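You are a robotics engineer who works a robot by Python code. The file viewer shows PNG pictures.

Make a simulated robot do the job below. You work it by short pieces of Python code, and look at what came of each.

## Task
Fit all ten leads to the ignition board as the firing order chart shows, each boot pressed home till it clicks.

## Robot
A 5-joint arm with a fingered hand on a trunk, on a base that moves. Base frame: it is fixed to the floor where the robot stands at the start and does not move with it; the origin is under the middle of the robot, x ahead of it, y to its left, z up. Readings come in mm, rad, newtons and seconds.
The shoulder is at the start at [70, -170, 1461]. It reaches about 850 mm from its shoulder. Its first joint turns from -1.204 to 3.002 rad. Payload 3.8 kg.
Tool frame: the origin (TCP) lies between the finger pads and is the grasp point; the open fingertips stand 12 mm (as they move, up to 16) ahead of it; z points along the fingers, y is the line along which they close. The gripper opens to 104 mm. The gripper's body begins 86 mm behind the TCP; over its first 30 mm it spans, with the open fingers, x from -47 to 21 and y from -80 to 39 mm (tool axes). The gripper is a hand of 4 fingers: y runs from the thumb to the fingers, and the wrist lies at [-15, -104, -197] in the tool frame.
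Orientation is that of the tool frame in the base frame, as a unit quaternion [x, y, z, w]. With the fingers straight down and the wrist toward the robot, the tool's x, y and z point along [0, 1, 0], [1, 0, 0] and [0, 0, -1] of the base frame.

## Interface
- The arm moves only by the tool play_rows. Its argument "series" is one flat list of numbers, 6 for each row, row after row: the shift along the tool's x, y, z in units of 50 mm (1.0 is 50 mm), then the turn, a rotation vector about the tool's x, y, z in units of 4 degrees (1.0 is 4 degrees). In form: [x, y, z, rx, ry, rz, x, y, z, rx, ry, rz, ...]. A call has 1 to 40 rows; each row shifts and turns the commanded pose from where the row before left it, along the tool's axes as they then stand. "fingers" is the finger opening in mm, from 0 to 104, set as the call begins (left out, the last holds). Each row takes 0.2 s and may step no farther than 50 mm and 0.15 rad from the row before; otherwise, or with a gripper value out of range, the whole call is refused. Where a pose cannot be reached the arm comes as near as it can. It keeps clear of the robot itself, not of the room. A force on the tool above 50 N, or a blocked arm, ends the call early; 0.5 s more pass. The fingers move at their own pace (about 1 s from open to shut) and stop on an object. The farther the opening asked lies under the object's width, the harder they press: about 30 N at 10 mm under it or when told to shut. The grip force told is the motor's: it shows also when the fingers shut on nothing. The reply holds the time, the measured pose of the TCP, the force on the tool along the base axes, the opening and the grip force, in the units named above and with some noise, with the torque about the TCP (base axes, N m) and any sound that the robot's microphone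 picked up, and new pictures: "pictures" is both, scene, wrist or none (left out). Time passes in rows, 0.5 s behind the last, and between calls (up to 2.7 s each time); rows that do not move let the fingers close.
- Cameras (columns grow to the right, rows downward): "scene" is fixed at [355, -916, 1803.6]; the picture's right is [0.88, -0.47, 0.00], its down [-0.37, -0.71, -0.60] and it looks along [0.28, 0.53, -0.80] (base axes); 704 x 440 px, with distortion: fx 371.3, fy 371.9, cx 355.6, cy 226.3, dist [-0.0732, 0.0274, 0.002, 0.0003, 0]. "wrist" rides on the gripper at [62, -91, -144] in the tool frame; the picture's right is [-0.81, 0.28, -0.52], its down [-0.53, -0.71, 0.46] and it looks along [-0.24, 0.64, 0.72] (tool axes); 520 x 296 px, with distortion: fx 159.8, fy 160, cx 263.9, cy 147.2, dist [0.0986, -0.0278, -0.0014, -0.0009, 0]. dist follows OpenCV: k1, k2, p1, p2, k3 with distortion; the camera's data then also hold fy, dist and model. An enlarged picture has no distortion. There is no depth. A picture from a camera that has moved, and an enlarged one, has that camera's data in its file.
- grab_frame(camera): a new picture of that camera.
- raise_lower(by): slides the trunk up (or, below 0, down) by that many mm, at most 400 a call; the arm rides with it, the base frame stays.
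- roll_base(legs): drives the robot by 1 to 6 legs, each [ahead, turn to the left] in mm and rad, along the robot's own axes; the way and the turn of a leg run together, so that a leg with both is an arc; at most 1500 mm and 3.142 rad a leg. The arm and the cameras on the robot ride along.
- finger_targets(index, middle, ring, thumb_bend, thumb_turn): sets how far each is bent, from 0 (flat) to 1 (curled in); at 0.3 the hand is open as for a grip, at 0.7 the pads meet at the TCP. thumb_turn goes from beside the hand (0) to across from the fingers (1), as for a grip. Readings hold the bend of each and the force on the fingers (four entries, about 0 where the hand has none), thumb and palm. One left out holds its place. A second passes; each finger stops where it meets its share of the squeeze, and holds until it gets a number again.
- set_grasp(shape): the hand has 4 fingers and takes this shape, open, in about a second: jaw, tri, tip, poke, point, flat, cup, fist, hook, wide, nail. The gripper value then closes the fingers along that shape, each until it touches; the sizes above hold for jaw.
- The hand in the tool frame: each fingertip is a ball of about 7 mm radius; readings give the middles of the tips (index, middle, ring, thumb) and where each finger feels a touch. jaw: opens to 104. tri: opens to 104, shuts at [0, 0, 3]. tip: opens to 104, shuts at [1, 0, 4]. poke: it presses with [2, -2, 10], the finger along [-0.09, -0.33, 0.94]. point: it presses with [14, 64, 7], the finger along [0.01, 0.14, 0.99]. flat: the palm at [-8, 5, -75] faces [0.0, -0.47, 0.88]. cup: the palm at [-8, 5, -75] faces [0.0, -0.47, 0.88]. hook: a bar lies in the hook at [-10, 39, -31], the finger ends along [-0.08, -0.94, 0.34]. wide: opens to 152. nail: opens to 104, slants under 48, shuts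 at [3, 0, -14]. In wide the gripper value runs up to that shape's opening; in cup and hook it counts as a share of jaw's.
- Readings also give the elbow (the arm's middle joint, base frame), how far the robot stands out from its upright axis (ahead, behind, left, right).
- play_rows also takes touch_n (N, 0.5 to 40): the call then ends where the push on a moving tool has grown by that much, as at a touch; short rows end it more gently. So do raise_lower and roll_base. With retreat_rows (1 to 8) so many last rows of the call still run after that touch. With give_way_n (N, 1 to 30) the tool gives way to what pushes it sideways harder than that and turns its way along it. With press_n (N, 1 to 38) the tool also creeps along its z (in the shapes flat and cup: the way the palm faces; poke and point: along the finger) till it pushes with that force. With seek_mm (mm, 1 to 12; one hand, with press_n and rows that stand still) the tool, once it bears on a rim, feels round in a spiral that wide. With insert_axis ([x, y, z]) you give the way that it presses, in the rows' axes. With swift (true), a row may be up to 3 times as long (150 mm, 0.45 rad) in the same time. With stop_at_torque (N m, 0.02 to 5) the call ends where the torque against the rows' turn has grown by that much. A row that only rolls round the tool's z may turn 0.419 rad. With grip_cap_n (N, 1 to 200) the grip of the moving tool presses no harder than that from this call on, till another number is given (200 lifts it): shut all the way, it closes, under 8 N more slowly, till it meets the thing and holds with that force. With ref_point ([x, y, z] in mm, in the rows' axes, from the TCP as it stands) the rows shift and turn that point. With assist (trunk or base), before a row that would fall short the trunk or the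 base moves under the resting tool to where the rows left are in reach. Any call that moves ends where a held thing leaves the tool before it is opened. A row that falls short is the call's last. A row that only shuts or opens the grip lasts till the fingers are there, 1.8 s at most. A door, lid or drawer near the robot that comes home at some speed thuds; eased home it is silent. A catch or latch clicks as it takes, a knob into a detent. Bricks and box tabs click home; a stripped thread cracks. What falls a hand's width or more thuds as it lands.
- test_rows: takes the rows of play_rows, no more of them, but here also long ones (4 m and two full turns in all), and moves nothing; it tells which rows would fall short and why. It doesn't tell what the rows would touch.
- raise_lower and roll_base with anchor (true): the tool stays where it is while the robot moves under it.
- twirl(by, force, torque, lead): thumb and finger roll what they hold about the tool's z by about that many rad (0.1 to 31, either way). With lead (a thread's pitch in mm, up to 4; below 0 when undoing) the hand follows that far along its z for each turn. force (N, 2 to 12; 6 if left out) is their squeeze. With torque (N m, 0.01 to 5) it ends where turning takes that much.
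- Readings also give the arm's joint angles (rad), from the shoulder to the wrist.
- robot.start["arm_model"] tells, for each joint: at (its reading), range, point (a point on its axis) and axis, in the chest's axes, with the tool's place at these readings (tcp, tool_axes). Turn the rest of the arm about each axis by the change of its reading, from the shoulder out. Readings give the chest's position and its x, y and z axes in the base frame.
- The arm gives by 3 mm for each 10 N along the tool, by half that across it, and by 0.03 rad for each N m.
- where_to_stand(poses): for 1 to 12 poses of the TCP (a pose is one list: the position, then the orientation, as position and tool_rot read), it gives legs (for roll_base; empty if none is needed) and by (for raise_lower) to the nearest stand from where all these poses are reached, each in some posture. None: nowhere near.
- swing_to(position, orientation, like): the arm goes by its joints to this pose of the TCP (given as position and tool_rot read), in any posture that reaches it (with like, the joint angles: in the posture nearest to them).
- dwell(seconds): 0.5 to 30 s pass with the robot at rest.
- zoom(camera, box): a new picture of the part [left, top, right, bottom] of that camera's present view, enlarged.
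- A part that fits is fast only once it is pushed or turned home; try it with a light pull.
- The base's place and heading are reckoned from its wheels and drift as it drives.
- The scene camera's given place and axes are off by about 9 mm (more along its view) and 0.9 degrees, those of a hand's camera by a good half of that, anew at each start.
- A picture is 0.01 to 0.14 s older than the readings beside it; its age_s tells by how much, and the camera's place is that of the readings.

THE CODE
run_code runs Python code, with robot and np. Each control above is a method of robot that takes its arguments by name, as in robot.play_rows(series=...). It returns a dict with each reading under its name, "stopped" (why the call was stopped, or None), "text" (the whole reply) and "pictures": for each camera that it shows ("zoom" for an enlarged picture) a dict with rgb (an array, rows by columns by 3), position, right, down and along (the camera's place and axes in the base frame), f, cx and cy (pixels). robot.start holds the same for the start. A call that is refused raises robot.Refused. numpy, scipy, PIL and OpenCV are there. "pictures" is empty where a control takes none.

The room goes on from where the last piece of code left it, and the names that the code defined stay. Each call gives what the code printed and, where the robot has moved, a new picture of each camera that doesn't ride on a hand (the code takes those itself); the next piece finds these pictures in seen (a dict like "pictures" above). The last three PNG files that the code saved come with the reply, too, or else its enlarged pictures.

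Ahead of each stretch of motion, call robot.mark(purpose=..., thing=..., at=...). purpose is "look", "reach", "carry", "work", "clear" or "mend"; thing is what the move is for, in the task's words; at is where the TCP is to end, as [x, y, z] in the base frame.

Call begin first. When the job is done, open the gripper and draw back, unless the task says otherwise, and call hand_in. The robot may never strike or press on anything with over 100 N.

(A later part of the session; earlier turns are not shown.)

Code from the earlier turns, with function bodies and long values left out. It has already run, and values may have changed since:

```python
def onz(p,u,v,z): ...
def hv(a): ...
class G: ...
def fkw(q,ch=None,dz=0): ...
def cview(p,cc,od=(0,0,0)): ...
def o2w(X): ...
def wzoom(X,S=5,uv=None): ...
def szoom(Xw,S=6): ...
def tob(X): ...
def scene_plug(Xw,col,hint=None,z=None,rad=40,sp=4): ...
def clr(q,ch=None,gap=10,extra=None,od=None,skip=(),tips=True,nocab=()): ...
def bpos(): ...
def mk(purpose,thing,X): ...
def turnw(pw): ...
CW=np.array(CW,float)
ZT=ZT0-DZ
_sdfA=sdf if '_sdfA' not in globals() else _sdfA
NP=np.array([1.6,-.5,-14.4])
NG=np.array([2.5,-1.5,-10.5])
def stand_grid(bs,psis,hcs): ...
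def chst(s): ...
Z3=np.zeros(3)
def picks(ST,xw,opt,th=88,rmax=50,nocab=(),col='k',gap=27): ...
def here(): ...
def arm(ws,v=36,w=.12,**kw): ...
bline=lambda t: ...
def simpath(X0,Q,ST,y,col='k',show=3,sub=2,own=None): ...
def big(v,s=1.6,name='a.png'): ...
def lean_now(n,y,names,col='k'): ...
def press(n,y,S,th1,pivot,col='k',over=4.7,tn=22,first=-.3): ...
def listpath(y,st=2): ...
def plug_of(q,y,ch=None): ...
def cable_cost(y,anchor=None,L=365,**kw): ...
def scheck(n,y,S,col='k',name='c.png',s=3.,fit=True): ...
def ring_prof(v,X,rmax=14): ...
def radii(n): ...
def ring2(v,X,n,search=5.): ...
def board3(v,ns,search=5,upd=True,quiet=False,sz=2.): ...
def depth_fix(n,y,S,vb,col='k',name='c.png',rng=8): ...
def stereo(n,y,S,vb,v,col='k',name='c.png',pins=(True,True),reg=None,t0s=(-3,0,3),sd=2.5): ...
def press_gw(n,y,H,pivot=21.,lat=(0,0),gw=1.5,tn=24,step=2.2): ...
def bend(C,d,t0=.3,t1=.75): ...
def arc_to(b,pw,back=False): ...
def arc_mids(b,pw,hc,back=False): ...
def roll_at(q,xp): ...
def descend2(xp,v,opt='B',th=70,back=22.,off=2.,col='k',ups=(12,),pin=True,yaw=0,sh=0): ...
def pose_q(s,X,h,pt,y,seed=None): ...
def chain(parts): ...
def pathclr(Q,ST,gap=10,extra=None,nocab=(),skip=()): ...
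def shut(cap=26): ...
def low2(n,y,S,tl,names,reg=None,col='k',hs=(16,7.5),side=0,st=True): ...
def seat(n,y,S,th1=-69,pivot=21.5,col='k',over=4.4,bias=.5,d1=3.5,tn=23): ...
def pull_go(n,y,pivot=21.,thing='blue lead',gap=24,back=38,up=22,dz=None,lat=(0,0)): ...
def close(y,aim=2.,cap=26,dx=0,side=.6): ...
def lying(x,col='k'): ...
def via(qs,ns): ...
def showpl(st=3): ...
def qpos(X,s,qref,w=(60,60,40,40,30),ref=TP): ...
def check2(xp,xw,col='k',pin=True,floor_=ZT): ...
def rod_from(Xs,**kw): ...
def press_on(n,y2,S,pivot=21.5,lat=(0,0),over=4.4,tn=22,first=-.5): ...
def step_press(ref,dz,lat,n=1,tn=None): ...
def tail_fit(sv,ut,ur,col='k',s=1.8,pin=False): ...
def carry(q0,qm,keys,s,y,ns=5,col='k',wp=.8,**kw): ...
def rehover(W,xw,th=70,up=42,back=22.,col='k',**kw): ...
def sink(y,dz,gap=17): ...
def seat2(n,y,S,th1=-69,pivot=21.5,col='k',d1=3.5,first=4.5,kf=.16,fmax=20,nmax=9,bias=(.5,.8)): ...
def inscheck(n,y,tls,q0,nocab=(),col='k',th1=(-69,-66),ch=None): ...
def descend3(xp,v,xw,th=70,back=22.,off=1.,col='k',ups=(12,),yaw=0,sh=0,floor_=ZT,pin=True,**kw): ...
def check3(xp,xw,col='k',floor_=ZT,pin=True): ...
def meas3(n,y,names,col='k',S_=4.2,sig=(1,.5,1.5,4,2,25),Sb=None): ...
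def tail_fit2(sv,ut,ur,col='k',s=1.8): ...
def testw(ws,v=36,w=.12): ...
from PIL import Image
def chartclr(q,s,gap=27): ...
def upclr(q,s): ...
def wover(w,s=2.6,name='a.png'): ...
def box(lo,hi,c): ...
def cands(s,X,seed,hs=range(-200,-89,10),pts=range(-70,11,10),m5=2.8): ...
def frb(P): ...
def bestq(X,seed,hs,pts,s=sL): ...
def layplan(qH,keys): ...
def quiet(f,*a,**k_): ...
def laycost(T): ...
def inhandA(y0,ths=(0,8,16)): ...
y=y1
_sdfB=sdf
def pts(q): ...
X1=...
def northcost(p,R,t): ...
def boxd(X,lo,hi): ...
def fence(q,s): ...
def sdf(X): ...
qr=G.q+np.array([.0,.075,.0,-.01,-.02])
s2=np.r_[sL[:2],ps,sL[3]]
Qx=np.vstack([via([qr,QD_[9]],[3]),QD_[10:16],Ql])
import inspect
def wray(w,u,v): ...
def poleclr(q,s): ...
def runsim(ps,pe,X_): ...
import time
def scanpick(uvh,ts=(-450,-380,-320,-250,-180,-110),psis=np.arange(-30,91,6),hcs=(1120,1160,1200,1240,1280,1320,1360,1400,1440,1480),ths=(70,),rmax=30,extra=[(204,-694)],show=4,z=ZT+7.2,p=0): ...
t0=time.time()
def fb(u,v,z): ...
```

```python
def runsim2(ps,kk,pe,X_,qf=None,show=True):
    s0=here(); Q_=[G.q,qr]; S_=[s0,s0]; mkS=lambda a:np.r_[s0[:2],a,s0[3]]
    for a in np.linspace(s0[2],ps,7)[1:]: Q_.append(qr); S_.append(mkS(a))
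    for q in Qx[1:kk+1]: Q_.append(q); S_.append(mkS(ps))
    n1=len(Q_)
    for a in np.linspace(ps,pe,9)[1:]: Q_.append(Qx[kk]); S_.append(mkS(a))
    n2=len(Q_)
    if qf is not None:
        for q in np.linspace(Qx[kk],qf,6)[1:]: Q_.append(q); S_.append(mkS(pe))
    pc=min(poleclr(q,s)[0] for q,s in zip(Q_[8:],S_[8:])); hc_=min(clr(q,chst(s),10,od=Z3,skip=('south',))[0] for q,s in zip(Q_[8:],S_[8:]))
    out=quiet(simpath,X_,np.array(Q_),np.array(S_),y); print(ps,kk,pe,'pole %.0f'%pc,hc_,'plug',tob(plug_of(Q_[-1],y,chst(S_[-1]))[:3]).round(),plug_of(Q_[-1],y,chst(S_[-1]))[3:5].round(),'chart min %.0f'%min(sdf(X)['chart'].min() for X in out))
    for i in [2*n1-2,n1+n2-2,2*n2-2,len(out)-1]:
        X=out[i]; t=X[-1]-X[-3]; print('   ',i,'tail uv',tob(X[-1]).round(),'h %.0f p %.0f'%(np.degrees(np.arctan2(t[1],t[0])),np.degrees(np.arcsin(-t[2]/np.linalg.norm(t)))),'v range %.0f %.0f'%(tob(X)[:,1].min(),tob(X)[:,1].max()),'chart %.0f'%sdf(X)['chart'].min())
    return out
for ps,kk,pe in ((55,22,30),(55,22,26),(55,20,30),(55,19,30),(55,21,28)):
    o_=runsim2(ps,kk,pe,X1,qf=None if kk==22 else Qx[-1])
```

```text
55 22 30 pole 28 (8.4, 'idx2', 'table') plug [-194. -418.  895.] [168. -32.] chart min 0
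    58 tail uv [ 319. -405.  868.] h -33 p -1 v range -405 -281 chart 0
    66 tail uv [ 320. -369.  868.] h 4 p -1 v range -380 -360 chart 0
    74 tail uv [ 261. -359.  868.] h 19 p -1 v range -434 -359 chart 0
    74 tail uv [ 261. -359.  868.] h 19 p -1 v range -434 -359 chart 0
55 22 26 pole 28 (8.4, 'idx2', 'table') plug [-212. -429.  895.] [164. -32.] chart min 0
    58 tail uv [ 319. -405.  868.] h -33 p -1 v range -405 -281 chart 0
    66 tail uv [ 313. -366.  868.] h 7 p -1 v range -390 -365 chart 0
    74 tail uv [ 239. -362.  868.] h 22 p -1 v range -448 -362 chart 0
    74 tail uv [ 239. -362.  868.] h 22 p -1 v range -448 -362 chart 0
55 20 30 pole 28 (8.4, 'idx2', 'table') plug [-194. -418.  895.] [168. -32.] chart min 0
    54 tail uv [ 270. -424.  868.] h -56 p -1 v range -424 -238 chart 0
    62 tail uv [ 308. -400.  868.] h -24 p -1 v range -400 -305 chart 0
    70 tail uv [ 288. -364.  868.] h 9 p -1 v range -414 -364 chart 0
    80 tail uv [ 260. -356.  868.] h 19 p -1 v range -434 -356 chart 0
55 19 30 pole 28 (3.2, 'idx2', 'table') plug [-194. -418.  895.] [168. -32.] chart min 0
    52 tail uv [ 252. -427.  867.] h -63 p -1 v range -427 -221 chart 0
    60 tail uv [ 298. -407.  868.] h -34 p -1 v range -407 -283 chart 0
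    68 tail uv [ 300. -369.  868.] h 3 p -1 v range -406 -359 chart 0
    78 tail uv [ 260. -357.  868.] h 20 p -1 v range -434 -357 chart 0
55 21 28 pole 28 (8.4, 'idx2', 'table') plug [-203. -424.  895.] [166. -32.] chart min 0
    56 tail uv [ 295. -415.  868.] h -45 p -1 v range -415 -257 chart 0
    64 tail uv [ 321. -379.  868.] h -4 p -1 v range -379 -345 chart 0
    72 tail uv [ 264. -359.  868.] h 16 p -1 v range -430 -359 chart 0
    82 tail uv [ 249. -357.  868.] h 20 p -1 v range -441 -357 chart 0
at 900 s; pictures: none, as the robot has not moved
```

```python
for uvh in [(150,-378,20),(170,-378,20),(190,-378,20),(210,-378,20),(230,-378,10),(230,-400,10)]:
    scanpick(uvh,ts=(-320,),extra=[],show=1)
for ps,kk,pe in ((55,22,22),(55,22,18)):
    o_=runsim2(ps,kk,pe,X1)
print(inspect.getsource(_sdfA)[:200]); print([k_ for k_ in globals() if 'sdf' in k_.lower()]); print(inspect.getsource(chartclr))
for v_ in (-371,-380,-400):
    print(v_,[int(sdf(np.array([fb(u_,v_,880)]))['chart'][0]) for u_ in range(150,330,20)])
```

```text
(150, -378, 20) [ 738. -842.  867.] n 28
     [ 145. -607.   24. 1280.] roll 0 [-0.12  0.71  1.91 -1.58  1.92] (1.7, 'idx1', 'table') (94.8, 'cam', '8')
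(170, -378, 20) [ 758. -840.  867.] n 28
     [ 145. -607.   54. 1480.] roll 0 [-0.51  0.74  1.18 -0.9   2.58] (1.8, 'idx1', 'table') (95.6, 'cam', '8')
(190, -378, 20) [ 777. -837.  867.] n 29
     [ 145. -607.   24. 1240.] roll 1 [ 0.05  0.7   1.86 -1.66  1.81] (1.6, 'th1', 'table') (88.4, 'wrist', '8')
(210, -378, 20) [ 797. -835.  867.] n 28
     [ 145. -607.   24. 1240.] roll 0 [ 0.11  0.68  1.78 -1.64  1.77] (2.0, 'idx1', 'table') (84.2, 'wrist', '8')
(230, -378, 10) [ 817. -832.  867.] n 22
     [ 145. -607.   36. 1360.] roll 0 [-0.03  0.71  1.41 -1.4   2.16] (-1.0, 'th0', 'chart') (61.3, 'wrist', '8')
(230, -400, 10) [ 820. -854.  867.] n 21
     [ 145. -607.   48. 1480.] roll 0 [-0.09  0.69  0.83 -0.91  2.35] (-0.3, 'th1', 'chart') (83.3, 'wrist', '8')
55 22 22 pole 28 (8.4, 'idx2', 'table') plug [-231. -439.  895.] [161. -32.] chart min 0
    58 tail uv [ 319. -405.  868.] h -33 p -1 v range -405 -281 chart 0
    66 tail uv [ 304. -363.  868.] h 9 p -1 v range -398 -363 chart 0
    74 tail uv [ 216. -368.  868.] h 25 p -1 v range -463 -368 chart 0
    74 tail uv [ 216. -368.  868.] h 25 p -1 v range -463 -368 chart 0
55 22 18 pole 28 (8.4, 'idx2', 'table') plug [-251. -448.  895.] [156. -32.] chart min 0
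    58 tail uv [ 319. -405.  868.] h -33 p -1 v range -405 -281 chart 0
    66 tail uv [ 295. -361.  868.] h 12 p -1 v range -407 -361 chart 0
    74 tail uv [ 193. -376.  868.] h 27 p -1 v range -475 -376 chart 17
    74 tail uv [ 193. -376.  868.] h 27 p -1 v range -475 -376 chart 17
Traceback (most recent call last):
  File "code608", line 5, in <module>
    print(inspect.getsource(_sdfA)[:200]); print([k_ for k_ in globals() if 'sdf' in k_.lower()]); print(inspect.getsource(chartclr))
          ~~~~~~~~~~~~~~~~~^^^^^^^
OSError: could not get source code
at 900 s; pictures: none, as the robot has not moved
```

```python
mk('mend','blue lead 6: lay it down to take its other end',fkw(Qx[-1],chst(np.r_[s2[:2],28,s2[3]]))[0])
r=arm([qr],v=20,w=.08); assert not r['stopped']
r=turnw(55); assert not r['stopped']
print(here(),G.last['finger_gap'],G.last['finger forces'])
r=arm(list(Qx[1:]),v=32,w=.14); print(r['stopped'],G.q.round(2),r['finger_gap'],r['finger forces'])
sv=szoom(fb(60,-380,870),2.2); big(sv,1.6,'a.png')
```

```text
t 901.0 stop None pos [  682.1 -1049.4  1165.2] F [-0.1, -0.5, 0.1] M [-0.05, 0.03, 0.0] gap 5.5 grip 11.5 hc 1476.0 psi 33.4 {'touch': [[0.8, 5.2, -9.0], None, None, [0.9, -10.3, -8.9]], 'the forearm leant on something, up to 5 N': '', 'stops so far': 2}
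t 903.1 stop None pos [ 776.9 -845.5 1164.3] F [0.4, -0.3, -0.4] M [-0.03, -0.04, 0.0] gap 5.9 grip 12.0 hc 1475.0 psi 55.2 {'touch': [[0.8, 5.3, -9.8], None, None, [0.6, -10.4, -9.2]], 'stops so far': 2}
[ 205.36 -692.7    54.88 1475.  ] 5.9 [13.8, 0.0, 0.1, 0.0, 13.9, 0.0]
t 910.0 stop stopped in row 25: the held thing left the tool; the commanded pose is now the measured one pos [ 496.5 -822.9  877. ] F [-0.7, 0.8, -0.2] M [0.0, 0.01, 0.0] gap 0.1 grip 7.9 hc 1475.8 psi 55.2 {'stops so far': 2, 'stopped in row 25': 'the held thing left the tool; the commanded pose is now the measured one'}
stopped in row 25: the held thing left the tool; the commanded pose is now the measured one [-0.92  0.36  1.99 -1.26  2.78] 0.1 [0.1, 0.0, 0.0, 0.0, 0.0, 0.0]
at 910 s; pictures: scene, a.png
```

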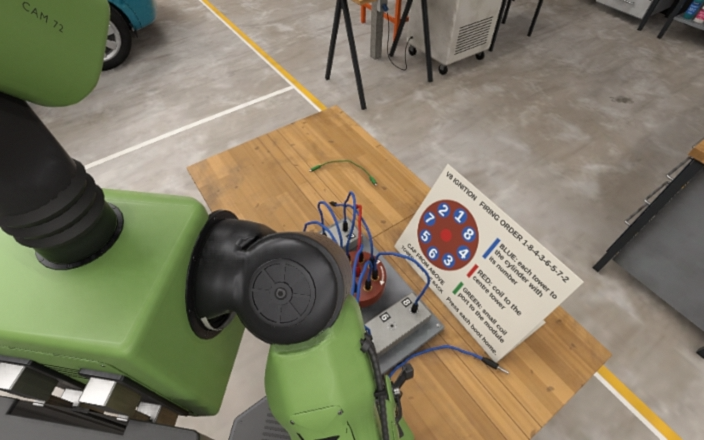

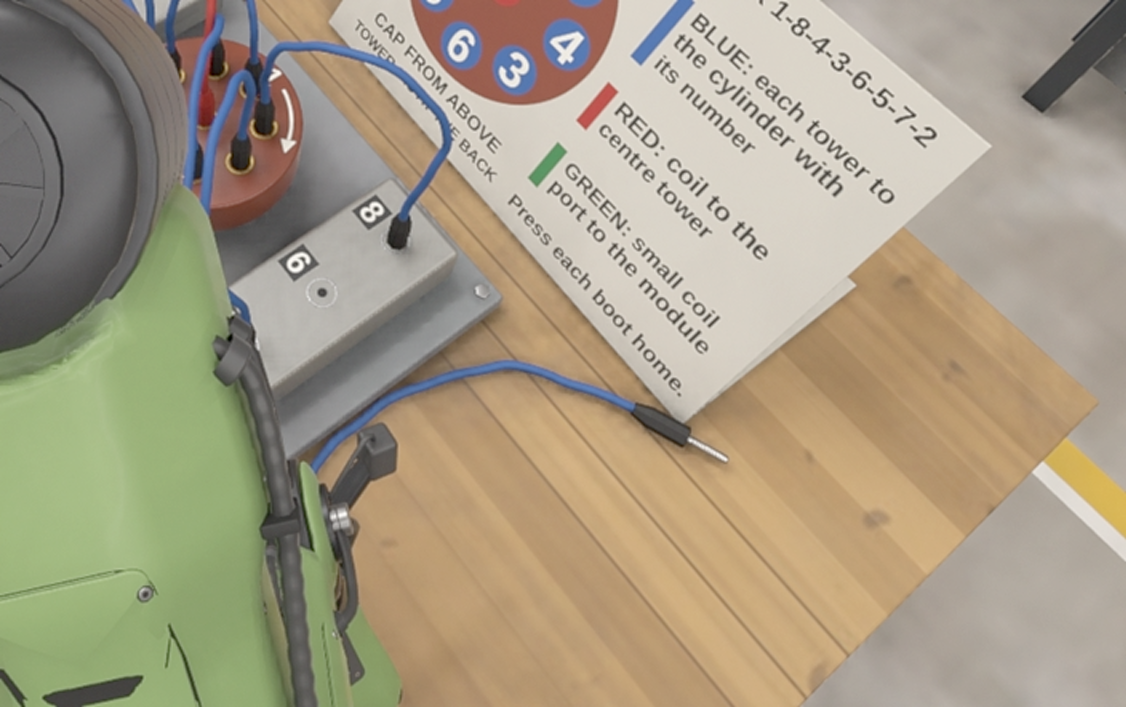

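```python
print(G.last['text'])
w=robot.grab_frame(camera='wrist')['pictures']['wrist']; big(w,2.6,'a.png')
xs=scene_plug(onz(sv,685/1.6,432/1.6,ZT+7)[:2],'k',hint=-55); print(xs,tob(xs[:3])); Image.fromarray(G.sim).save('b.png') if not hasattr(G.sim,'save') else G.sim.save('b.png')
```

```text
time_s: 910.0
position: [496.5, -822.9, 877.0]
tool_rot: [0.981, 0.03, 0.055, -0.182]
wrist_force: [-0.7, 0.8, -0.2]
moment: [0.0, 0.01, 0.0]
finger_gap: 0.1
finger_force: 7.9
shape: nail
bend: [0.76, 0.93, 0.95, 0.5, 1.0]
finger forces: [0.1, 0.0, 0.0, 0.0, 0.0, 0.0]
fingertips: [[3.6, 5.1, -12.0], [-8.6, -4.2, -48.3], [-24.7, -7.0, -56.0], [1.7, -6.8, -14.7]]
joint angles: [-0.925, 0.358, 0.0, 1.993, 0.0, -1.262, 2.777]
elbow: [345.3, -1001.8, 1260.7]
joints allow a turn about the tool's z of: [0.0, 0.0]
trunk travel left (down, up): [-928.0, 12.0]
robot x, y, heading: [204.0, -703.3, 0.966]
stands out: [272.0, 272.0, 309.0, 358.0]
chest position: [204.5, -703.8, 1475.8]
chest axes: [[0.5708, 0.8211, 0.0001], [-0.8211, 0.5708, 0.0002], [0.0001, -0.0002, 1.0]]
stops so far: 2
stopped in row 25: the held thing left the tool; the commanded pose is now the measured one
scene plug [ 785.11 -832.84  867.33  -59.96   -3.3     0.87] 1.2 (134, 0.33)
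[ 785.11 -832.84  867.33  -59.96   -3.3     0.87] [ 198.14 -374.58  867.33]
at 910 s; pictures: a.png, b.png
```

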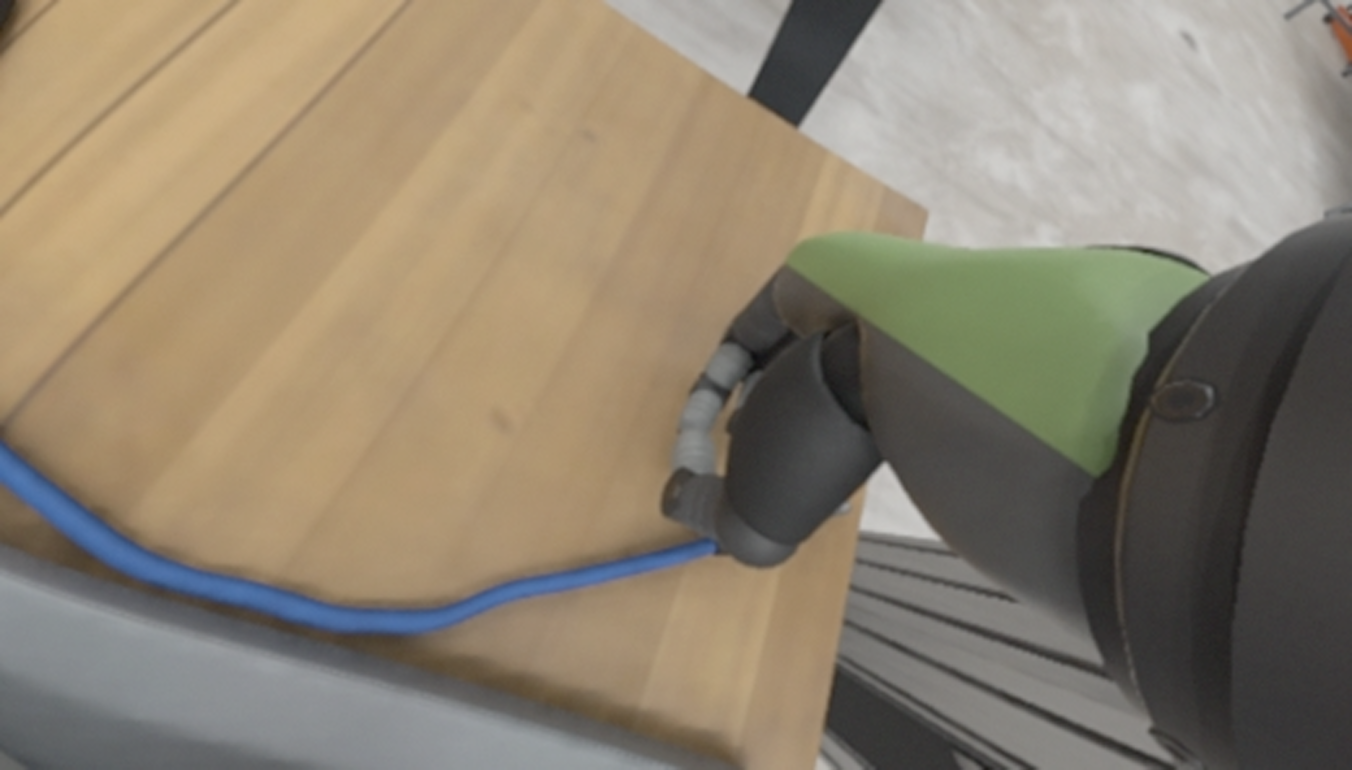

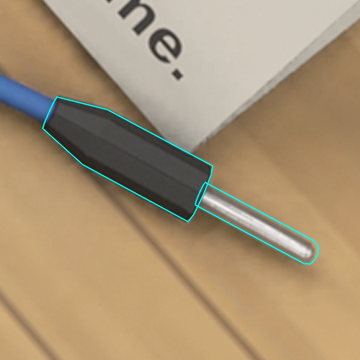

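```python
wv=cview(dict(w),CW)
def wz(w_,u,v,z,s=2.6):
    o,d=wray(w_,u/s-.31,v/s-.31); return o+d*(z-o[2])/d[2]
for u,v in [(848,509),(715,547),(600,570),(500,597),(400,622),(250,595),(140,565),(0,460)]:
    X=o2w(wz(wv,u,v,ZT+3.5)); print((u,v),X.round(),tob(X).round())
for u,v in [(928,211),(860,530),(812,768),(605,0)]:
    X=o2w(wz(wv,u,v,ZT)); print('edge',(u,v),X.round(),tob(X).round())
for u,v in [(750,95),(798,125),(795,0),(882,0)]:
    o,d=wray(wv,u/2.6-.31,v/2.6-.31); print((u,v),o.round(),d.round(3),[(o+d*(yy-o[1])/d[1]).round().tolist() for yy in (-1100,-1200,-1300)])
v_=wzoom(None,4,uv=(300,205)); big(v_,2,'a.png')
```

```text
(848, 509) [ 407. -836.  864.] [-178. -330.  864.]
(715, 547) [ 458. -791.  864.] [-121. -292.  864.]
(600, 570) [ 497. -763.  864.] [ -79. -269.  864.]
(500, 597) [ 523. -742.  864.] [ -50. -251.  864.]
(400, 622) [ 546. -724.  864.] [ -25. -237.  864.]
(250, 595) [ 586. -716.  864.] [  15. -233.  864.]
(140, 565) [ 613. -712.  864.] [  43. -232.  864.]
(0, 460) [ 659. -718.  864.] [  88. -245.  864.]
edge (928, 211) [  423. -1031.   860.] [-186. -525.  860.]
edge (860, 530) [ 395. -832.  860.] [-189. -324.  860.]
edge (812, 768) [ 385. -740.  860.] [-187. -232.  860.]
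edge (605, 0) [  640. -1005.   860.] [  32. -527.  860.]
(750, 95) [ 530. -787. 1040.] [ 0.09 -0.8  -0.6 ] [[563.0, -1100.0, 805.0], [574.0, -1200.0, 730.0], [585.0, -1300.0, 655.0]]
(798, 125) [ 530. -787. 1040.] [-0.02 -0.81 -0.59] [[521.0, -1100.0, 809.0], [518.0, -1200.0, 736.0], [516.0, -1300.0, 662.0]]
(795, 0) [ 530. -787. 1040.] [ 0.09 -0.87 -0.48] [[564.0, -1100.0, 867.0], [574.0, -1200.0, 812.0], [585.0, -1300.0, 757.0]]
(882, 0) [ 530. -787. 1040.] [-0.03 -0.91 -0.42] [[520.0, -1100.0, 893.0], [517.0, -1200.0, 846.0], [514.0, -1300.0, 799.0]]
at 910 s; pictures: a.png
```

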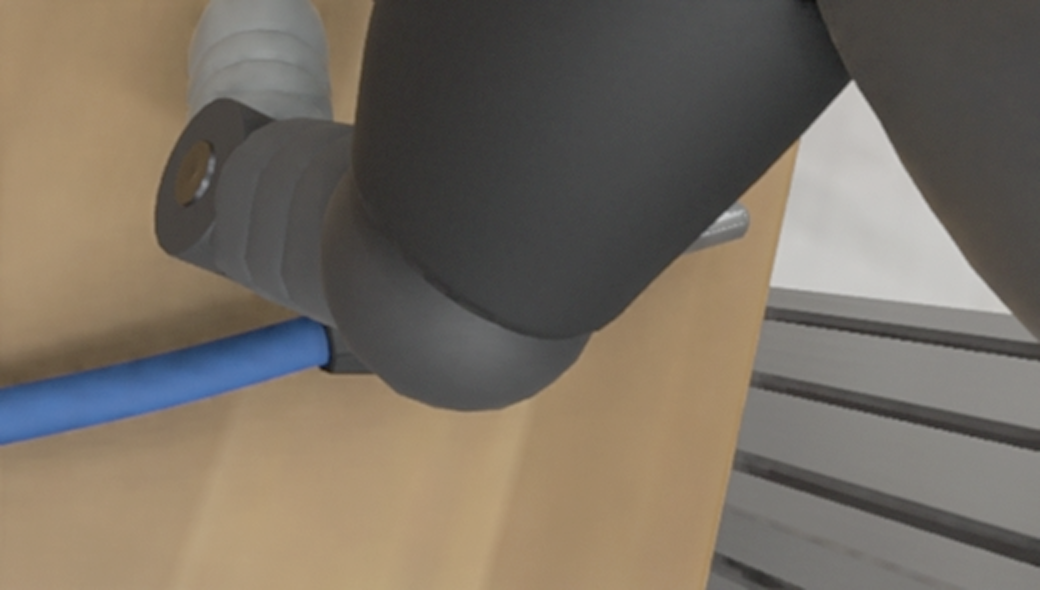

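```python
def sdf(X):
    D=_sdfB(X); X=np.asarray(X,float); D['post']=boxd(X,[495,-1400,0],[595,-1180,1900]); return D
xW=np.r_[429,-817,ZT+7.2,-138.6,0,0]
ST=stand_grid([bpos()],np.arange(10,80,4),(1240,1280,1320,1360,1400,1440,1476))
for opt in 'AB':
  for th in (60,75,90,105,120):
    res=[(abs(a['roll']),s,a) for s,L_ in zip(ST,picks(ST,xW,opt,th,50)) for a in L_]
    res.sort(key=lambda r:r[0]); ok=[r for r in res if r[2]['hard'][0]>-3]; print(opt,th,len(res),len(ok))
    for ro,s,a in (ok or res)[:3]: print('    ',s.round(),a['roll'],a['q'].round(2),a['hard'],a['soft'])
```

```text
A 60 31 3
     [ 203. -694.   78. 1440.] 2 [-0.88  0.23  1.94 -1.81  2.14] (-1.5, 'cam', 'boot c2') (-2.8, 'stalk', '2')
     [ 203. -694.   78. 1476.] 4 [-0.83  0.21  1.8  -1.7   2.12] (-1.1, 'idx1', 'table') (-0.4, 'cam', '2')
     [ 203. -694.   74. 1440.] 5 [-0.86  0.24  1.96 -1.8   2.07] (-2.0, 'idx1', 'table') (1.0, 'cam', '2')
A 75 56 0
     [ 203. -694.   78. 1476.] 14 [-1.01  0.24  1.89 -1.31  2.27] (-7.3, 'idx1', 'table') (21.0, 'cam', '2')
     [ 203. -694.   66. 1400.] 15 [-1.05  0.33  2.22 -1.57  2.14] (-8.0, 'idx1', 'table') (23.5, 'cam', '2')
     [ 203. -694.   70. 1440.] 15 [-1.02  0.29  2.06 -1.44  2.17] (-8.1, 'idx1', 'table') (24.0, 'cam', '2')
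A 90 47 0
     [ 203. -694.   42. 1360.] 24 [-0.97  0.38  2.4  -1.46  1.89] (-13.5, 'idx1', 'table') (74.8, 'cam', '2')
     [ 203. -694.   46. 1360.] 24 [-1.04  0.41  2.4  -1.42  2.  ] (-13.3, 'idx1', 'table') (74.0, 'cam', '2')
     [ 203. -694.   34. 1360.] 25 [-0.85  0.31  2.39 -1.54  1.67] (-14.3, 'idx1', 'table') (77.7, 'cam', '2')
A 105 37 0
     [ 203. -694.   22. 1360.] 27 [-0.85  0.22  2.36 -1.27  1.55] (-15.4, 'idx1', 'table') (114.0, 'cam', '2')
     [ 203. -694.   14. 1360.] 28 [-0.74  0.1   2.35 -1.34  1.31] (-15.7, 'idx1', 'table') (114.9, 'cam', '2')
     [ 203. -694.   14. 1400.] 28 [-0.72  0.09  2.2  -1.22  1.3 ] (-15.9, 'idx1', 'table') (115.7, 'cam', '2')
A 120 30 0
     [ 203. -694.   10. 1360.] 25 [-0.85  0.06  2.3  -0.95  1.35] (-13.8, 'idx1', 'table') (138.1, 'th1', '2')
     [ 203. -694.   10. 1400.] 25 [-0.81  0.05  2.14 -0.84  1.34] (-13.8, 'idx1', 'table') (138.1, 'th1', '2')
     [ 203. -694.   10. 1440.] 25 [-0.77  0.04  1.98 -0.72  1.33] (-13.8, 'idx1', 'table') (138.1, 'th1', '2')
B 60 14 0
     [ 203. -694.   10. 1476.] -19 [-0.09 -0.09  1.44 -1.89 -1.85] (-10.5, 'idx1', 'table') (67.2, 'palm', '2')
     [ 203. -694.   14. 1476.] -23 [-0.15 -0.07  1.51 -1.86 -1.77] (-13.1, 'idx1', 'table') (65.4, 'palm', '2')
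     [ 203. -694.   18. 1476.] -27 [-0.19 -0.04  1.56 -1.83 -1.69] (-15.5, 'idx1', 'table') (62.9, 'flange', '4')
B 75 36 0
     [ 203. -694.   10. 1440.] -23 [-0.27 -0.11  1.82 -1.86 -2.  ] (-12.7, 'idx1', 'table') (69.2, 'palm', '2')
     [ 203. -694.   10. 1476.] -24 [-0.26 -0.1   1.68 -1.73 -2.  ] (-13.1, 'idx1', 'table') (68.9, 'palm', '2')
     [ 203. -694.   14. 1440.] -26 [-0.32 -0.08  1.86 -1.82 -1.92] (-14.7, 'idx1', 'table') (67.7, 'palm', '2')
B 90 61 0
     [ 203. -694.   10. 1360.] -28 [-0.43 -0.14  2.25 -1.9  -2.17] (-15.7, 'idx1', 'table') (78.0, 'palm', '2')
     [ 203. -694.   10. 1400.] -29 [-0.45 -0.13  2.11 -1.75 -2.17] (-16.2, 'idx1', 'table') (77.7, 'palm', '2')
     [ 203. -694.   10. 1440.] -29 [-0.44 -0.12  1.97 -1.6  -2.17] (-16.6, 'idx1', 'table') (77.4, 'palm', '2')
B 105 47 0
     [ 203. -694.   10. 1360.] -37 [-0.64 -0.18  2.33 -1.53 -2.39] (-22.9, 'idx2', 'table') (91.9, 'palm', '2')
     [ 203. -694.   10. 1400.] -38 [-0.63 -0.16  2.19 -1.38 -2.38] (-23.6, 'idx2', 'table') (91.8, 'palm', '2')
     [ 203. -694.   62. 1476.] -38 [-1.03  0.2   1.92 -0.7  -1.19] (-23.5, 'idx2', 'table') (91.8, 'palm', '2')
B 120 25 0
     [ 203. -694.   54. 1476.] -37 [-1.04  0.19  1.86 -0.4  -1.49] (-24.5, 'idx2', 'table') (109.8, 'ring4', '2')
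     [ 203. -694.   50. 1476.] -39 [-1.    0.17  1.87 -0.46 -1.59] (-26.1, 'idx2', 'table') (110.4, 'ring4', '2')
     [ 203. -694.   46. 1440.] -40 [-1.04  0.18  2.03 -0.58 -1.65] (-27.2, 'idx2', 'table') (110.9, 'palm', '2')
at 910 s; pictures: none, as the robot has not moved
```

```python
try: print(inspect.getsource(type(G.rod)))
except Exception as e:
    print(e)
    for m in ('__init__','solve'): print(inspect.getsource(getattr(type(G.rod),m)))
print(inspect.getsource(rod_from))
xE=xs.copy(); xE[4:]=0
ST=stand_grid([bpos()],np.arange(30,131,5),(1120,1200,1280,1360,1420,1476))
for th in (70,90):
    res=[(abs(a['roll']),s,a) for s,L_ in zip(ST,picks(ST,xE,'A',th,30)) for a in L_]
    res.sort(key=lambda r:-r[2]['hard'][0]); print(th,len(res))
    for ro,s,a in res[:3]: print('    ',s.round(),a['roll'],a['q'].round(2),a['hard'],a['soft'])
cabE=[(635,408),(600,393),(560,378),(515,367),(470,372),(430,384),(390,400),(350,428),(318,468)]
print([tob(onz(sv,u/1.6,v/1.6,ZT+3.5))[:2].round().tolist() for u,v in cabE])
```

```text
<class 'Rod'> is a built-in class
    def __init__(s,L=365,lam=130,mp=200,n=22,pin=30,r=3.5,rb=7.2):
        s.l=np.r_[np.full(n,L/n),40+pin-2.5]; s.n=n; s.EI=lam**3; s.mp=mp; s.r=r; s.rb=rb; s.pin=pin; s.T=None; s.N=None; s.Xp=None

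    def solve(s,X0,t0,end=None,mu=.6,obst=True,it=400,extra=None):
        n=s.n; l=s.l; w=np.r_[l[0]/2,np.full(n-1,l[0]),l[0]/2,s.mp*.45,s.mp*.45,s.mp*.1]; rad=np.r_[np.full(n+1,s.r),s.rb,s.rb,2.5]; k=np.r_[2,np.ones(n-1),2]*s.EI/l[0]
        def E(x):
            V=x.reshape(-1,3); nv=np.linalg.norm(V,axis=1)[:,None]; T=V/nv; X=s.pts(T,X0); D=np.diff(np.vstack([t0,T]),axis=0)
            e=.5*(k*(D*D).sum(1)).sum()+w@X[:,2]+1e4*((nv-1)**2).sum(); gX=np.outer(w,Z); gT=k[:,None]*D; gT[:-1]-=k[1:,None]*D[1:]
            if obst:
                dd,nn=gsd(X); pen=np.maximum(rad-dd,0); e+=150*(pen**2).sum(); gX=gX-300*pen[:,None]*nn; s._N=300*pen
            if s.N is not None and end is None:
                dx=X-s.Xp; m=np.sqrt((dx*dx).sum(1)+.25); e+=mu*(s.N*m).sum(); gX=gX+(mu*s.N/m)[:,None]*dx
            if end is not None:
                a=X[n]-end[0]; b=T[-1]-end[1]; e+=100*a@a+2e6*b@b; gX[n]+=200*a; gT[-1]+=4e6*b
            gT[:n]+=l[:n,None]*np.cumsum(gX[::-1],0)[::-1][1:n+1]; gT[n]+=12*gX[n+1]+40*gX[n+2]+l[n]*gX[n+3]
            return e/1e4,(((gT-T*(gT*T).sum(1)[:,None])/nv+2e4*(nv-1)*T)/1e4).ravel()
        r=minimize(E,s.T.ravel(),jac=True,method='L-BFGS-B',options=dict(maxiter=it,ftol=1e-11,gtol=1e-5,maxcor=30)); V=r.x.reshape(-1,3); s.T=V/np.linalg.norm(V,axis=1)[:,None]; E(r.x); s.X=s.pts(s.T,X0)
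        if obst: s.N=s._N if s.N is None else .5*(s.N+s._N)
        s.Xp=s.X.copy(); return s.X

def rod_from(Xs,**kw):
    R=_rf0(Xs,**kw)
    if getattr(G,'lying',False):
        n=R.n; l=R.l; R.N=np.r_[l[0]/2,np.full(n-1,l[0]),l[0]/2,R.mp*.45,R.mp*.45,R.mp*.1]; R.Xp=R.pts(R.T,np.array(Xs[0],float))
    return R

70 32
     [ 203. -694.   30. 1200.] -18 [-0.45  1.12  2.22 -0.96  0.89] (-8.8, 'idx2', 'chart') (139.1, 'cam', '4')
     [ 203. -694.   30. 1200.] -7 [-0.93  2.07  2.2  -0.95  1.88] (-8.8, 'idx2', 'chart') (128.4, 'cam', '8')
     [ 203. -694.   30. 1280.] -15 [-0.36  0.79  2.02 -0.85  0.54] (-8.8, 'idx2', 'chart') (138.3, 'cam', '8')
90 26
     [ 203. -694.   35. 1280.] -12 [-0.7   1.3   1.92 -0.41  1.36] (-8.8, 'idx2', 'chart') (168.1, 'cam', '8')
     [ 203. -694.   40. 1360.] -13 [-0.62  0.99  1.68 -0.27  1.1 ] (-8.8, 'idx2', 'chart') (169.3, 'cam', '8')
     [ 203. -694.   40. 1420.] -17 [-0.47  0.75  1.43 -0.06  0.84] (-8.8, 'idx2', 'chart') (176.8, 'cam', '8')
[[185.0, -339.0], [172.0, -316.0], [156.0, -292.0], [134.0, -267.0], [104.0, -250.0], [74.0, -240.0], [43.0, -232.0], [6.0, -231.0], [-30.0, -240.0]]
at 910 s; pictures: none, as the robot has not moved
```

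```python
from scipy.optimize import minimize
from scipy.interpolate import CubicSpline
P_=np.array([[-121,-292],[-79,-269],[-50,-251],[-25,-237],[15,-232],[43,-232],[74,-240],[104,-250],[134,-267],[156,-292],[172,-316],[183,-338]],float)
sL=np.r_[0,np.cumsum(np.linalg.norm(np.diff(P_,axis=0),axis=1))]; print(sL.round())
def flat_init():
    n=22; cs=CubicSpline(sL,P_); C=cs(np.linspace(0,sL[-1],n+1)); a=np.arctan2(*np.diff(C,axis=0).T[::-1]); a=np.r_[np.radians(34),a,np.radians(-67.3)]; l=np.r_[67,np.full(n,sL[-1]/n),67]
    return np.r_[np.array([-177,-329.5])/100,a],l
def flat_pts(x,l): return np.vstack([[0,0],np.cumsum(l[:,None]*np.c_[np.cos(x[2:]),np.sin(x[2:])],0)])+x[:2]*100
def flat_step(x,l,j=None,tg=None,mu=.6,lam=130,mp=200,ang=None):
    Xp=flat_pts(x,l); w_=np.r_[mp*.4,mp*.6+l[1]/2,np.full(len(l)-3,l[1]),mp*.6+l[1]/2,mp*.4]; k_=np.r_[2,np.ones(len(l)-3),2]*lam**3/l[1]
    def E(x):
        X=flat_pts(x,l); D=np.diff(x[2:]); dx=X-Xp; m=np.sqrt((dx*dx).sum(1)+.04); e=.5*(k_*D*D).sum()+mu*(w_*m).sum(); gX=(mu*w_/m)[:,None]*dx; ga=np.zeros(len(l)); ga[1:]+=k_*D; ga[:-1]-=k_*D
        if j is not None: d=X[j]-tg; e+=100*d@d; gX[j]+=200*d
        if ang is not None: d=x[2+j]-ang; e+=1e5*d*d; ga[j]+=2e5*d
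        S=np.cumsum(gX[::-1],0)[::-1]; ga+=l*(-np.sin(x[2:])*S[1:,0]+np.cos(x[2:])*S[1:,1]); return e/1e4,np.r_[S[0]*100,ga]/1e4
    return minimize(E,x,jac=True,method='L-BFGS-B',options=dict(maxiter=600,ftol=1e-12,gtol=1e-6,maxcor=30)).x
def flat_run(j,tg,**kw):
    x,l=flat_init(); p0=flat_pts(x,l)[j]; um=-999
    for t in np.linspace(0,1,21)[1:]: x=flat_step(x,l,j,p0+(np.array(tg)-p0)*t,**kw); um=max(um,-flat_pts(x,l)[0,0])
    for _ in range(3): x=flat_step(x,l,**kw)
    X=flat_pts(x,l); fr=X[-2]+(X[-1]-X[-2])*40/67
    print(j,p0.round(),tg,kw,'east boot',fr.round(),'h %.0f'%(np.degrees(x[-1])+7.3),'west tip',X[0].round(),'min u %.0f'%-um,'min v %.0f'%X[:,1].min()); return X
x_,l_=flat_init()
for mu in (.6,1.): X=flat_pts(flat_step(flat_step(x_,l_,mu=mu),l_,mu=mu),l_); print(X[[0,-1]].round())
for j,tg in ((18,(90,-450)),(18,(60,-470)),(18,(110,-440)),(20,(120,-460)),(20,(100,-480)),(16,(60,-450))):
    for mu in (.6,1.): flat_run(j,tg,mu=mu)
```

```text
[  0.  48.  82. 111. 151. 179. 211. 243. 277. 310. 339. 364.]
[[-178. -330.]
 [ 222. -394.]]
[[-177. -330.]
 [ 212. -398.]]
18 [ 136. -270.] (90, -450) {'mu': 0.6} east boot [ 214. -458.] h 3 west tip [-200. -256.] min u -220 min v -459
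18 [ 136. -270.] (90, -450) {'mu': 1.0} east boot [ 214. -436.] h 15 west tip [-200. -256.] min u -212 min v -445
18 [ 136. -270.] (60, -470) {'mu': 0.6} east boot [ 183. -490.] h -3 west tip [-209. -249.] min u -232 min v -494
18 [ 136. -270.] (60, -470) {'mu': 1.0} east boot [ 185. -462.] h 12 west tip [-208. -247.] min u -226 min v -467
18 [ 136. -270.] (110, -440) {'mu': 0.6} east boot [ 234. -440.] h 7 west tip [-190. -262.] min u -212 min v -440
18 [ 136. -270.] (110, -440) {'mu': 1.0} east boot [ 234. -426.] h 16 west tip [-191. -264.] min u -202 min v -435
20 [ 157. -295.] (120, -460) {'mu': 0.6} east boot [ 204. -491.] h -15 west tip [-202. -254.] min u -218 min v -501
20 [ 157. -295.] (120, -460) {'mu': 1.0} east boot [ 203. -499.] h -21 west tip [-197. -281.] min u -197 min v -511
20 [ 157. -295.] (100, -480) {'mu': 0.6} east boot [ 181. -517.] h -19 west tip [-204. -249.] min u -224 min v -529
20 [ 157. -295.] (100, -480) {'mu': 1.0} east boot [ 179. -525.] h -26 west tip [-200. -272.] min u -200 min v -540
16 [ 108. -252.] (60, -450) {'mu': 0.6} east boot [ 216. -422.] h 21 west tip [-192. -263.] min u -220 min v -444
16 [ 108. -252.] (60, -450) {'mu': 1.0} east boot [ 211. -411.] h 29 west tip [-193. -262.] min u -217 min v -445
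at 910 s; pictures: none, as the robot has not moved
```

```python
def cab_xw(uv,h,z=ZT+3.5): return np.r_[fb(uv[0],uv[1],z)+22.5*hv(h),h,0,0]
ST=stand_grid([bpos()],np.arange(20,101,5),(1200,1280,1360,1420,1476))
for opt in 'AB':
  for th in (70,90):
    A_=picks(ST,cab_xw((136,-270),-35,ZT+7.2),opt,th,25)
    for he in (-25,-5):
        B_=picks(ST,cab_xw((105,-445),he,ZT+7.2),opt,th,35); res=[]
        for s,La,Lb in zip(ST,A_,B_):
            for a in La:
                for b in Lb:
                    if np.abs(a['q']-b['q']).max()<1.2: res.append((abs(a['roll'])+.3*abs(b['roll']),s,a,b))
        res.sort(key=lambda r:r[0]); print(opt,th,he,len(res))
        for c,s,a,b in res[:3]: print('    ',s.round(),a['roll'],a['q'].round(2),a['hard'],a['soft'],'|',b['roll'],b['q'].round(2),b['hard'])
```

```text
A 70 -25 9
     [ 203. -694.   50. 1476.] -1 [-0.52  0.58  1.54 -0.37  0.26] (-4.6, 'idx2', 'plate') (68.1, 'palm', '8') | 4 [-0.81  0.83  1.28  0.12  0.39] (-1.0, 'idx1', 'table')
     [ 203. -694.   50. 1420.] 0 [-0.63  0.74  1.78 -0.54  0.42] (-5.1, 'idx2', 'plate') (67.4, 'palm', '8') | 16 [-1.04  1.12  1.61 -0.23  0.65] (-9.0, 'idx1', 'table')
     [ 203. -694.   55. 1476.] 4 [-0.59  0.65  1.56 -0.46  0.38] (-5.9, 'idx2', 'plate') (64.8, 'palm', '8') | 12 [-0.9   0.86  1.33 -0.02  0.47] (-6.1, 'idx1', 'table')
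A 70 -5 2
     [ 203. -694.   60. 1476.] 8 [-0.66  0.7   1.57 -0.51  0.5 ] (-5.8, 'idx2', 'plate') (62.7, 'palm', '8') | 6 [-0.91  0.82  1.08  0.46  0.24] (-2.1, 'idx1', 'table')
     [ 203. -694.   65. 1476.] 11 [-0.74  0.75  1.57 -0.53  0.62] (-5.8, 'idx1', 'table') (61.3, 'palm', '8') | 19 [-1.03  0.85  1.24  0.13  0.29] (-10.7, 'idx1', 'table')
A 90 -25 4
     [ 203. -694.   70. 1476.] 4 [-0.88  0.83  1.36  0.02  1.04] (-1.8, 'idx2', 'plate') (88.8, 'idx3', '8') | -1 [-0.84  0.71  0.63  0.86  0.78] (2.1, 'th1', 'table')
     [ 203. -694.   70. 1476.] 4 [-0.88  0.83  1.36  0.02  1.04] (-1.8, 'idx2', 'plate') (88.8, 'idx3', '8') | -4 [-0.79  0.69  0.53  0.95  0.76] (0.4, 'th1', 'table')
     [ 203. -694.   75. 1476.] 8 [-0.95  0.85  1.35 -0.    1.15] (-3.5, 'idx1', 'table') (87.0, 'palm', '8') | 7 [-0.95  0.71  0.74  0.7   0.86] (-2.6, 'idx1', 'table')
A 90 -5 1
     [ 203. -694.   50. 1360.] -4 [-0.88  1.17  1.82 -0.19  1.11] (0.3, 'th1', 'table') (88.6, 'idx3', '8') | -13 [-1.01  1.16  1.11  0.96  0.68] (-5.6, 'th1', 'table')
B 70 -25 0
B 70 -5 0
B 90 -25 7
     [ 203. -694.   40. 1476.] 0 [ 0.33  0.27  0.87 -1.82  2.71] (2.0, 'idx1', 'table') (-6.1, 'fore1', '8') | 11 [ 0.1   0.48  0.93 -1.76  2.47] (-4.2, 'th1', 'table')
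     [ 203. -694.   35. 1476.] -8 [ 0.28  0.23  1.02 -1.76  2.68] (-3.5, 'idx1', 'table') (11.9, 'wrist', '8') | 4 [ 0.11  0.45  1.02 -1.73  2.43] (0.1, 'th1', 'table')
     [ 203. -694.   45. 1476.] 8 [ 0.4   0.32  0.66 -1.82  2.73] (-2.4, 'th1', 'table') (-11.8, 'fore1', '8') | 17 [ 0.11  0.51  0.81 -1.77  2.5 ] (-8.3, 'th1', 'table')
B 90 -5 7
     [ 203. -694.   40. 1476.] 0 [ 0.33  0.27  0.87 -1.82  2.71] (2.0, 'idx1', 'table') (-6.1, 'fore1', '8') | 4 [-0.12  0.52  1.25 -1.62  2.29] (0.6, 'th1', 'table')
     [ 203. -694.   35. 1476.] -8 [ 0.28  0.23  1.02 -1.76  2.68] (-3.5, 'idx1', 'table') (11.9, 'wrist', '8') | -2 [-0.07  0.49  1.27 -1.59  2.21] (0.9, 'idx1', 'table')
     [ 203. -694.   45. 1476.] 8 [ 0.4   0.32  0.66 -1.82  2.73] (-2.4, 'th1', 'table') (-11.8, 'fore1', '8') | 9 [-0.16  0.54  1.21 -1.66  2.36] (-3.1, 'th1', 'table')
at 910 s; pictures: none, as the robot has not moved
```

```python
for j,tg in ((19,(112,-450)),(19,(120,-440)),(19,(100,-445)),(19,(110,-425))):
    for mu in (.6,1.): flat_run(j,tg,mu=mu)
    flat_run(j,tg,mu=.8,ang=None,lam=110)
ST=stand_grid([bpos()],np.arange(26,50,2),(1476,))
for th in (85,92,100):
    A_=picks(ST,cab_xw((146,-281),-39,ZT+7.2),'B',th,15); B_=picks(ST,cab_xw((112,-445),-5,ZT+7.2),'B',th,35); C_=picks(ST,np.r_[fb(220,-450,ZT+7.2),5,0,0],'B',72,35)
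    for s,La,Lb,Lc in zip(ST,A_,B_,C_):
        for a in La: print(th,s[2],a['roll'],a['q'].round(2),a['hard'],a['soft'],'|',[(b['roll'],b['hard'][0]) for b in Lb],'|',[(b['roll'],b['q'].round(2).tolist()) for b in Lc])
print(NP,NG)
```

```text
19 [ 147. -282.] (112, -450) {'mu': 0.6} east boot [ 217. -470.] h -5 west tip [-198. -257.] min u -217 min v -475
19 [ 147. -282.] (112, -450) {'mu': 1.0} east boot [ 220. -453.] h 5 west tip [-199. -261.] min u -205 min v -454
19 [ 147. -282.] (112, -450) {'mu': 0.8, 'ang': None, 'lam': 110} east boot [ 223. -450.] h 8 west tip [-195. -282.] min u -195 min v -451
19 [ 147. -282.] (120, -440) {'mu': 0.6} east boot [ 226. -456.] h -3 west tip [-198. -259.] min u -214 min v -460
19 [ 147. -282.] (120, -440) {'mu': 1.0} east boot [ 229. -441.] h 6 west tip [-198. -266.] min u -202 min v -442
19 [ 147. -282.] (120, -440) {'mu': 0.8, 'ang': None, 'lam': 110} east boot [ 231. -440.] h 8 west tip [-194. -288.] min u -193 min v -440
19 [ 147. -282.] (100, -445) {'mu': 0.6} east boot [ 205. -466.] h -6 west tip [-211. -253.] min u -224 min v -472
19 [ 147. -282.] (100, -445) {'mu': 1.0} east boot [ 209. -452.] h 3 west tip [-210. -258.] min u -213 min v -454
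19 [ 147. -282.] (100, -445) {'mu': 0.8, 'ang': None, 'lam': 110} east boot [ 212. -459.] h -0 west tip [-201. -289.] min u -199 min v -462
19 [ 147. -282.] (110, -425) {'mu': 0.6} east boot [ 216. -440.] h -3 west tip [-214. -256.] min u -222 min v -445
19 [ 147. -282.] (110, -425) {'mu': 1.0} east boot [ 221. -435.] h 0 west tip [-212. -273.] min u -211 min v -439
19 [ 147. -282.] (110, -425) {'mu': 0.8, 'ang': None, 'lam': 110} east boot [ 223. -441.] h -2 west tip [-197. -302.] min u -194 min v -445
85 34.0 -13 [ 0.25  0.23  1.08 -1.7   2.78] (-6.4, 'idx1', 'table') (14.9, 'wrist', '8') | [(-5, -1.1)] | [(-11, [-0.02, 0.53, 1.16, -1.14, 2.22])]
85 36.0 -9 [ 0.27  0.25  1.02 -1.73  2.79] (-4.0, 'idx1', 'table') (15.0, 'wrist', '8') | [(-3, 0.2)] | [(-10, [-0.05, 0.55, 1.17, -1.15, 2.26])]
85 38.0 -6 [ 0.29  0.27  0.96 -1.76  2.8 ] (-1.7, 'idx1', 'table') (9.1, 'fore1', '8') | [(-1, 1.5)] | [(-8, [-0.09, 0.57, 1.17, -1.16, 2.3])]
85 40.0 -2 [ 0.32  0.29  0.89 -1.78  2.81] (0.7, 'idx1', 'table') (1.2, 'fore1', '8') | [(1, 2.0)] | [(-7, [-0.12, 0.59, 1.18, -1.17, 2.34])]
85 42.0 2 [ 0.34  0.3   0.81 -1.79  2.81] (1.8, 'th1', 'table') (-4.1, 'fore1', '8') | [(3, 0.6)] | [(-5, [-0.15, 0.61, 1.18, -1.18, 2.38])]
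85 44.0 5 [ 0.37  0.32  0.72 -1.8   2.82] (-0.4, 'th1', 'table') (-6.2, 'fore1', '8') | [(6, -0.8)] | [(-4, [-0.18, 0.62, 1.18, -1.19, 2.42])]
85 46.0 8 [ 0.41  0.34  0.62 -1.79  2.82] (-2.4, 'th1', 'table') (-5.2, 'fore1', '8') | [(8, -2.3)] | [(-2, [-0.21, 0.64, 1.18, -1.2, 2.46])]
85 48.0 11 [ 0.44  0.36  0.51 -1.77  2.82] (-7.5, 'cam', 'chart') (-9.9, 'fore2', '8') | [(10, -3.7)] | [(-1, [-0.24, 0.65, 1.17, -1.21, 2.5])]
92 28.0 -14 [ 0.35  0.17  0.96 -1.69  2.64] (-7.2, 'idx1', 'table') (38.0, 'wrist', '8') | [(-8, -3.3)] | [(-15, [0.07, 0.46, 1.13, -1.11, 2.1])]
92 30.0 -11 [ 0.37  0.19  0.91 -1.71  2.65] (-5.1, 'idx1', 'table') (34.1, 'fore1', '8') | [(-6, -2.0)] | [(-14, [0.04, 0.49, 1.14, -1.12, 2.14])]
92 32.0 -8 [ 0.39  0.21  0.86 -1.73  2.67] (-3.0, 'idx1', 'table') (27.1, 'fore1', '8') | [(-4, -0.8)] | [(-13, [0.01, 0.51, 1.15, -1.13, 2.18])]
92 34.0 -4 [ 0.41  0.23  0.79 -1.75  2.68] (-0.9, 'idx1', 'table') (21.2, 'fore1', '8') | [(-2, 0.6)] | [(-11, [-0.02, 0.53, 1.16, -1.14, 2.22])]
92 36.0 -1 [ 0.44  0.25  0.72 -1.76  2.69] (1.2, 'idx1', 'table') (17.0, 'fore1', '8') | [(0, 1.9)] | [(-10, [-0.05, 0.55, 1.17, -1.15, 2.26])]
92 38.0 2 [ 0.47  0.27  0.63 -1.76  2.7 ] (0.1, 'cam', 'chart') (14.7, 'fore1', '8') | [(2, 1.6)] | [(-8, [-0.09, 0.57, 1.17, -1.16, 2.3])]
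92 40.0 5 [ 0.51  0.29  0.53 -1.75  2.7 ] (-6.5, 'cam', 'chart') (14.4, 'fore1', '8') | [(4, 0.2)] | [(-7, [-0.12, 0.59, 1.18, -1.17, 2.34])]
92 42.0 7 [ 0.55  0.31  0.42 -1.72  2.71] (-12.3, 'cam', 'chart') (9.9, 'fore2', '8') | [(7, -1.3)] | [(-5, [-0.15, 0.61, 1.18, -1.18, 2.38])]
100 26.0 -9 [ 0.54  0.15  0.63 -1.68  2.52] (-3.9, 'idx1', 'table') (47.4, 'fore1', '8') | [(-9, -3.8)] | [(-17, [0.11, 0.44, 1.11, -1.11, 2.06])]
100 28.0 -6 [ 0.57  0.17  0.56 -1.68  2.54] (-2.1, 'idx1', 'table') (43.9, 'fore1', '8') | [(-7, -2.5)] | [(-15, [0.07, 0.46, 1.13, -1.11, 2.1])]
100 30.0 -3 [ 0.6   0.19  0.47 -1.67  2.55] (-4.6, 'cam', 'chart') (41.6, 'fore1', '8') | [(-5, -1.2)] | [(-14, [0.04, 0.49, 1.14, -1.12, 2.14])]
100 32.0 -1 [ 0.64  0.22  0.36 -1.64  2.56] (-10.0, 'cam', 'chart') (40.7, 'fore1', '8') | [(-2, 0.2)] | [(-13, [0.01, 0.51, 1.15, -1.13, 2.18])]
[  1.6  -0.5 -14.4] [  2.5  -1.5 -10.5]
at 910 s; pictures: none, as the robot has not moved
```

```python
s0=here(); ST=np.array([s0])
for uv,h in (((146,-281),-39),((156,-292),-45)):
  for th in (55,62,70,78,86,94):
    A_=picks(ST,cab_xw(uv,h,ZT+7.2),'A',th,25)[0]
    for a in A_: print(uv,th,a['roll'],a['q'].round(2),a['hard'],a['soft'])
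for th in (62,70,80,90):
  for he in (-30,-20,-10,0):
    print(th,he,[(b['roll'],b['q'].round(2).tolist(),b['hard']) for b in picks(ST,cab_xw((115,-445),he,ZT+15),'A',th,35)[0]])
for th in (65,72,80):
    for h in (-5,5,15): print('B',th,h,[(b['roll'],b['q'].round(2).tolist(),b['hard']) for b in picks(ST,np.r_[fb(222,-450,ZT+7.2),h,0,0],'B',th,35)[0]])
```

```text
(146, -281) 62 16 [-0.48  0.6   1.57 -0.78  0.21] (-8.7, 'idx1', 'table') (55.9, 'flange', '8')
(146, -281) 70 5 [-0.57  0.66  1.54 -0.5   0.44] (-1.7, 'idx1', 'table') (78.8, 'palm', '8')
(146, -281) 78 -3 [-0.62  0.7   1.47 -0.23  0.6 ] (1.3, 'th1', 'table') (92.0, 'palm', '8')
(146, -281) 86 -10 [-0.62  0.7   1.34  0.07  0.7 ] (-3.7, 'th1', 'table') (101.4, 'idx3', '8')
(146, -281) 94 -21 [-0.56  0.67  1.11  0.46  0.74] (-10.6, 'th1', 'table') (109.0, 'idx3', '8')
(156, -292) 62 15 [-0.46  0.62  1.54 -0.82  0.3 ] (-8.6, 'idx1', 'table') (58.4, 'flange', '8')
(156, -292) 70 6 [-0.55  0.67  1.52 -0.56  0.52] (-2.3, 'idx1', 'table') (88.6, 'flange', '8')
(156, -292) 78 -1 [-0.6   0.71  1.46 -0.32  0.68] (2.3, 'idx1', 'table') (105.5, 'palm', '8')
(156, -292) 86 -7 [-0.62  0.72  1.36 -0.06  0.79] (-1.4, 'th1', 'table') (117.5, 'idx3', '8')
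(156, -292) 94 -14 [-0.59  0.71  1.2   0.25  0.86] (-6.2, 'th1', 'table') (123.5, 'idx3', '8')
62 -30 [(20, [-0.87, 0.86, 1.46, -0.36, 0.41], (-3.8, 'idx1', 'table'))]
62 -20 [(20, [-0.89, 0.87, 1.43, -0.23, 0.27], (-3.8, 'idx1', 'table'))]
62 -10 [(19, [-0.91, 0.88, 1.38, -0.06, 0.14], (-2.8, 'idx1', 'table'))]
62 0 [(6, [-0.87, 0.85, 1.15, 0.41, 0.04], (5.0, 'idx1', 'table')), (2, [-0.84, 0.83, 1.07, 0.53, 0.05], (7.7, 'idx1', 'table'))]
70 -30 [(13, [-0.9, 0.9, 1.37, -0.11, 0.57], (1.2, 'idx1', 'table'))]
70 -20 [(10, [-0.9, 0.89, 1.3, 0.09, 0.43], (2.9, 'idx1', 'table'))]
70 -10 []
70 0 []
80 -30 [(2, [-0.87, 0.88, 1.17, 0.29, 0.69], (8.3, 'idx1', 'table'))]
80 -20 []
80 -10 []
80 0 []
90 -30 []
90 -20 []
90 -10 []
90 0 []
B 65 -5 [(2, [-0.3, 0.66, 1.12, -1.27, 2.81], (0.8, 'th1', 'table'))]
B 65 5 [(-1, [-0.42, 0.69, 1.2, -1.11, 2.77], (1.2, 'idx1', 'table'))]
B 65 15 [(-4, [-0.51, 0.73, 1.23, -0.93, 2.73], (-0.6, 'idx1', 'table'))]
B 72 -5 [(8, [-0.19, 0.64, 1.02, -1.37, 2.65], (-2.8, 'th1', 'table'))]
B 72 5 [(5, [-0.32, 0.68, 1.13, -1.25, 2.61], (-1.2, 'th1', 'table'))]
B 72 15 [(3, [-0.43, 0.71, 1.19, -1.09, 2.56], (0.4, 'th1', 'table'))]
B 80 -5 [(12, [-0.07, 0.63, 0.87, -1.44, 2.49], (-5.5, 'th1', 'table'))]
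B 80 5 [(10, [-0.21, 0.66, 1.02, -1.35, 2.44], (-4.2, 'th1', 'table'))]
B 80 15 [(8, [-0.32, 0.69, 1.12, -1.23, 2.39], (-2.7, 'th1', 'table'))]
at 910 s; pictures: none, as the robot has not moved
```

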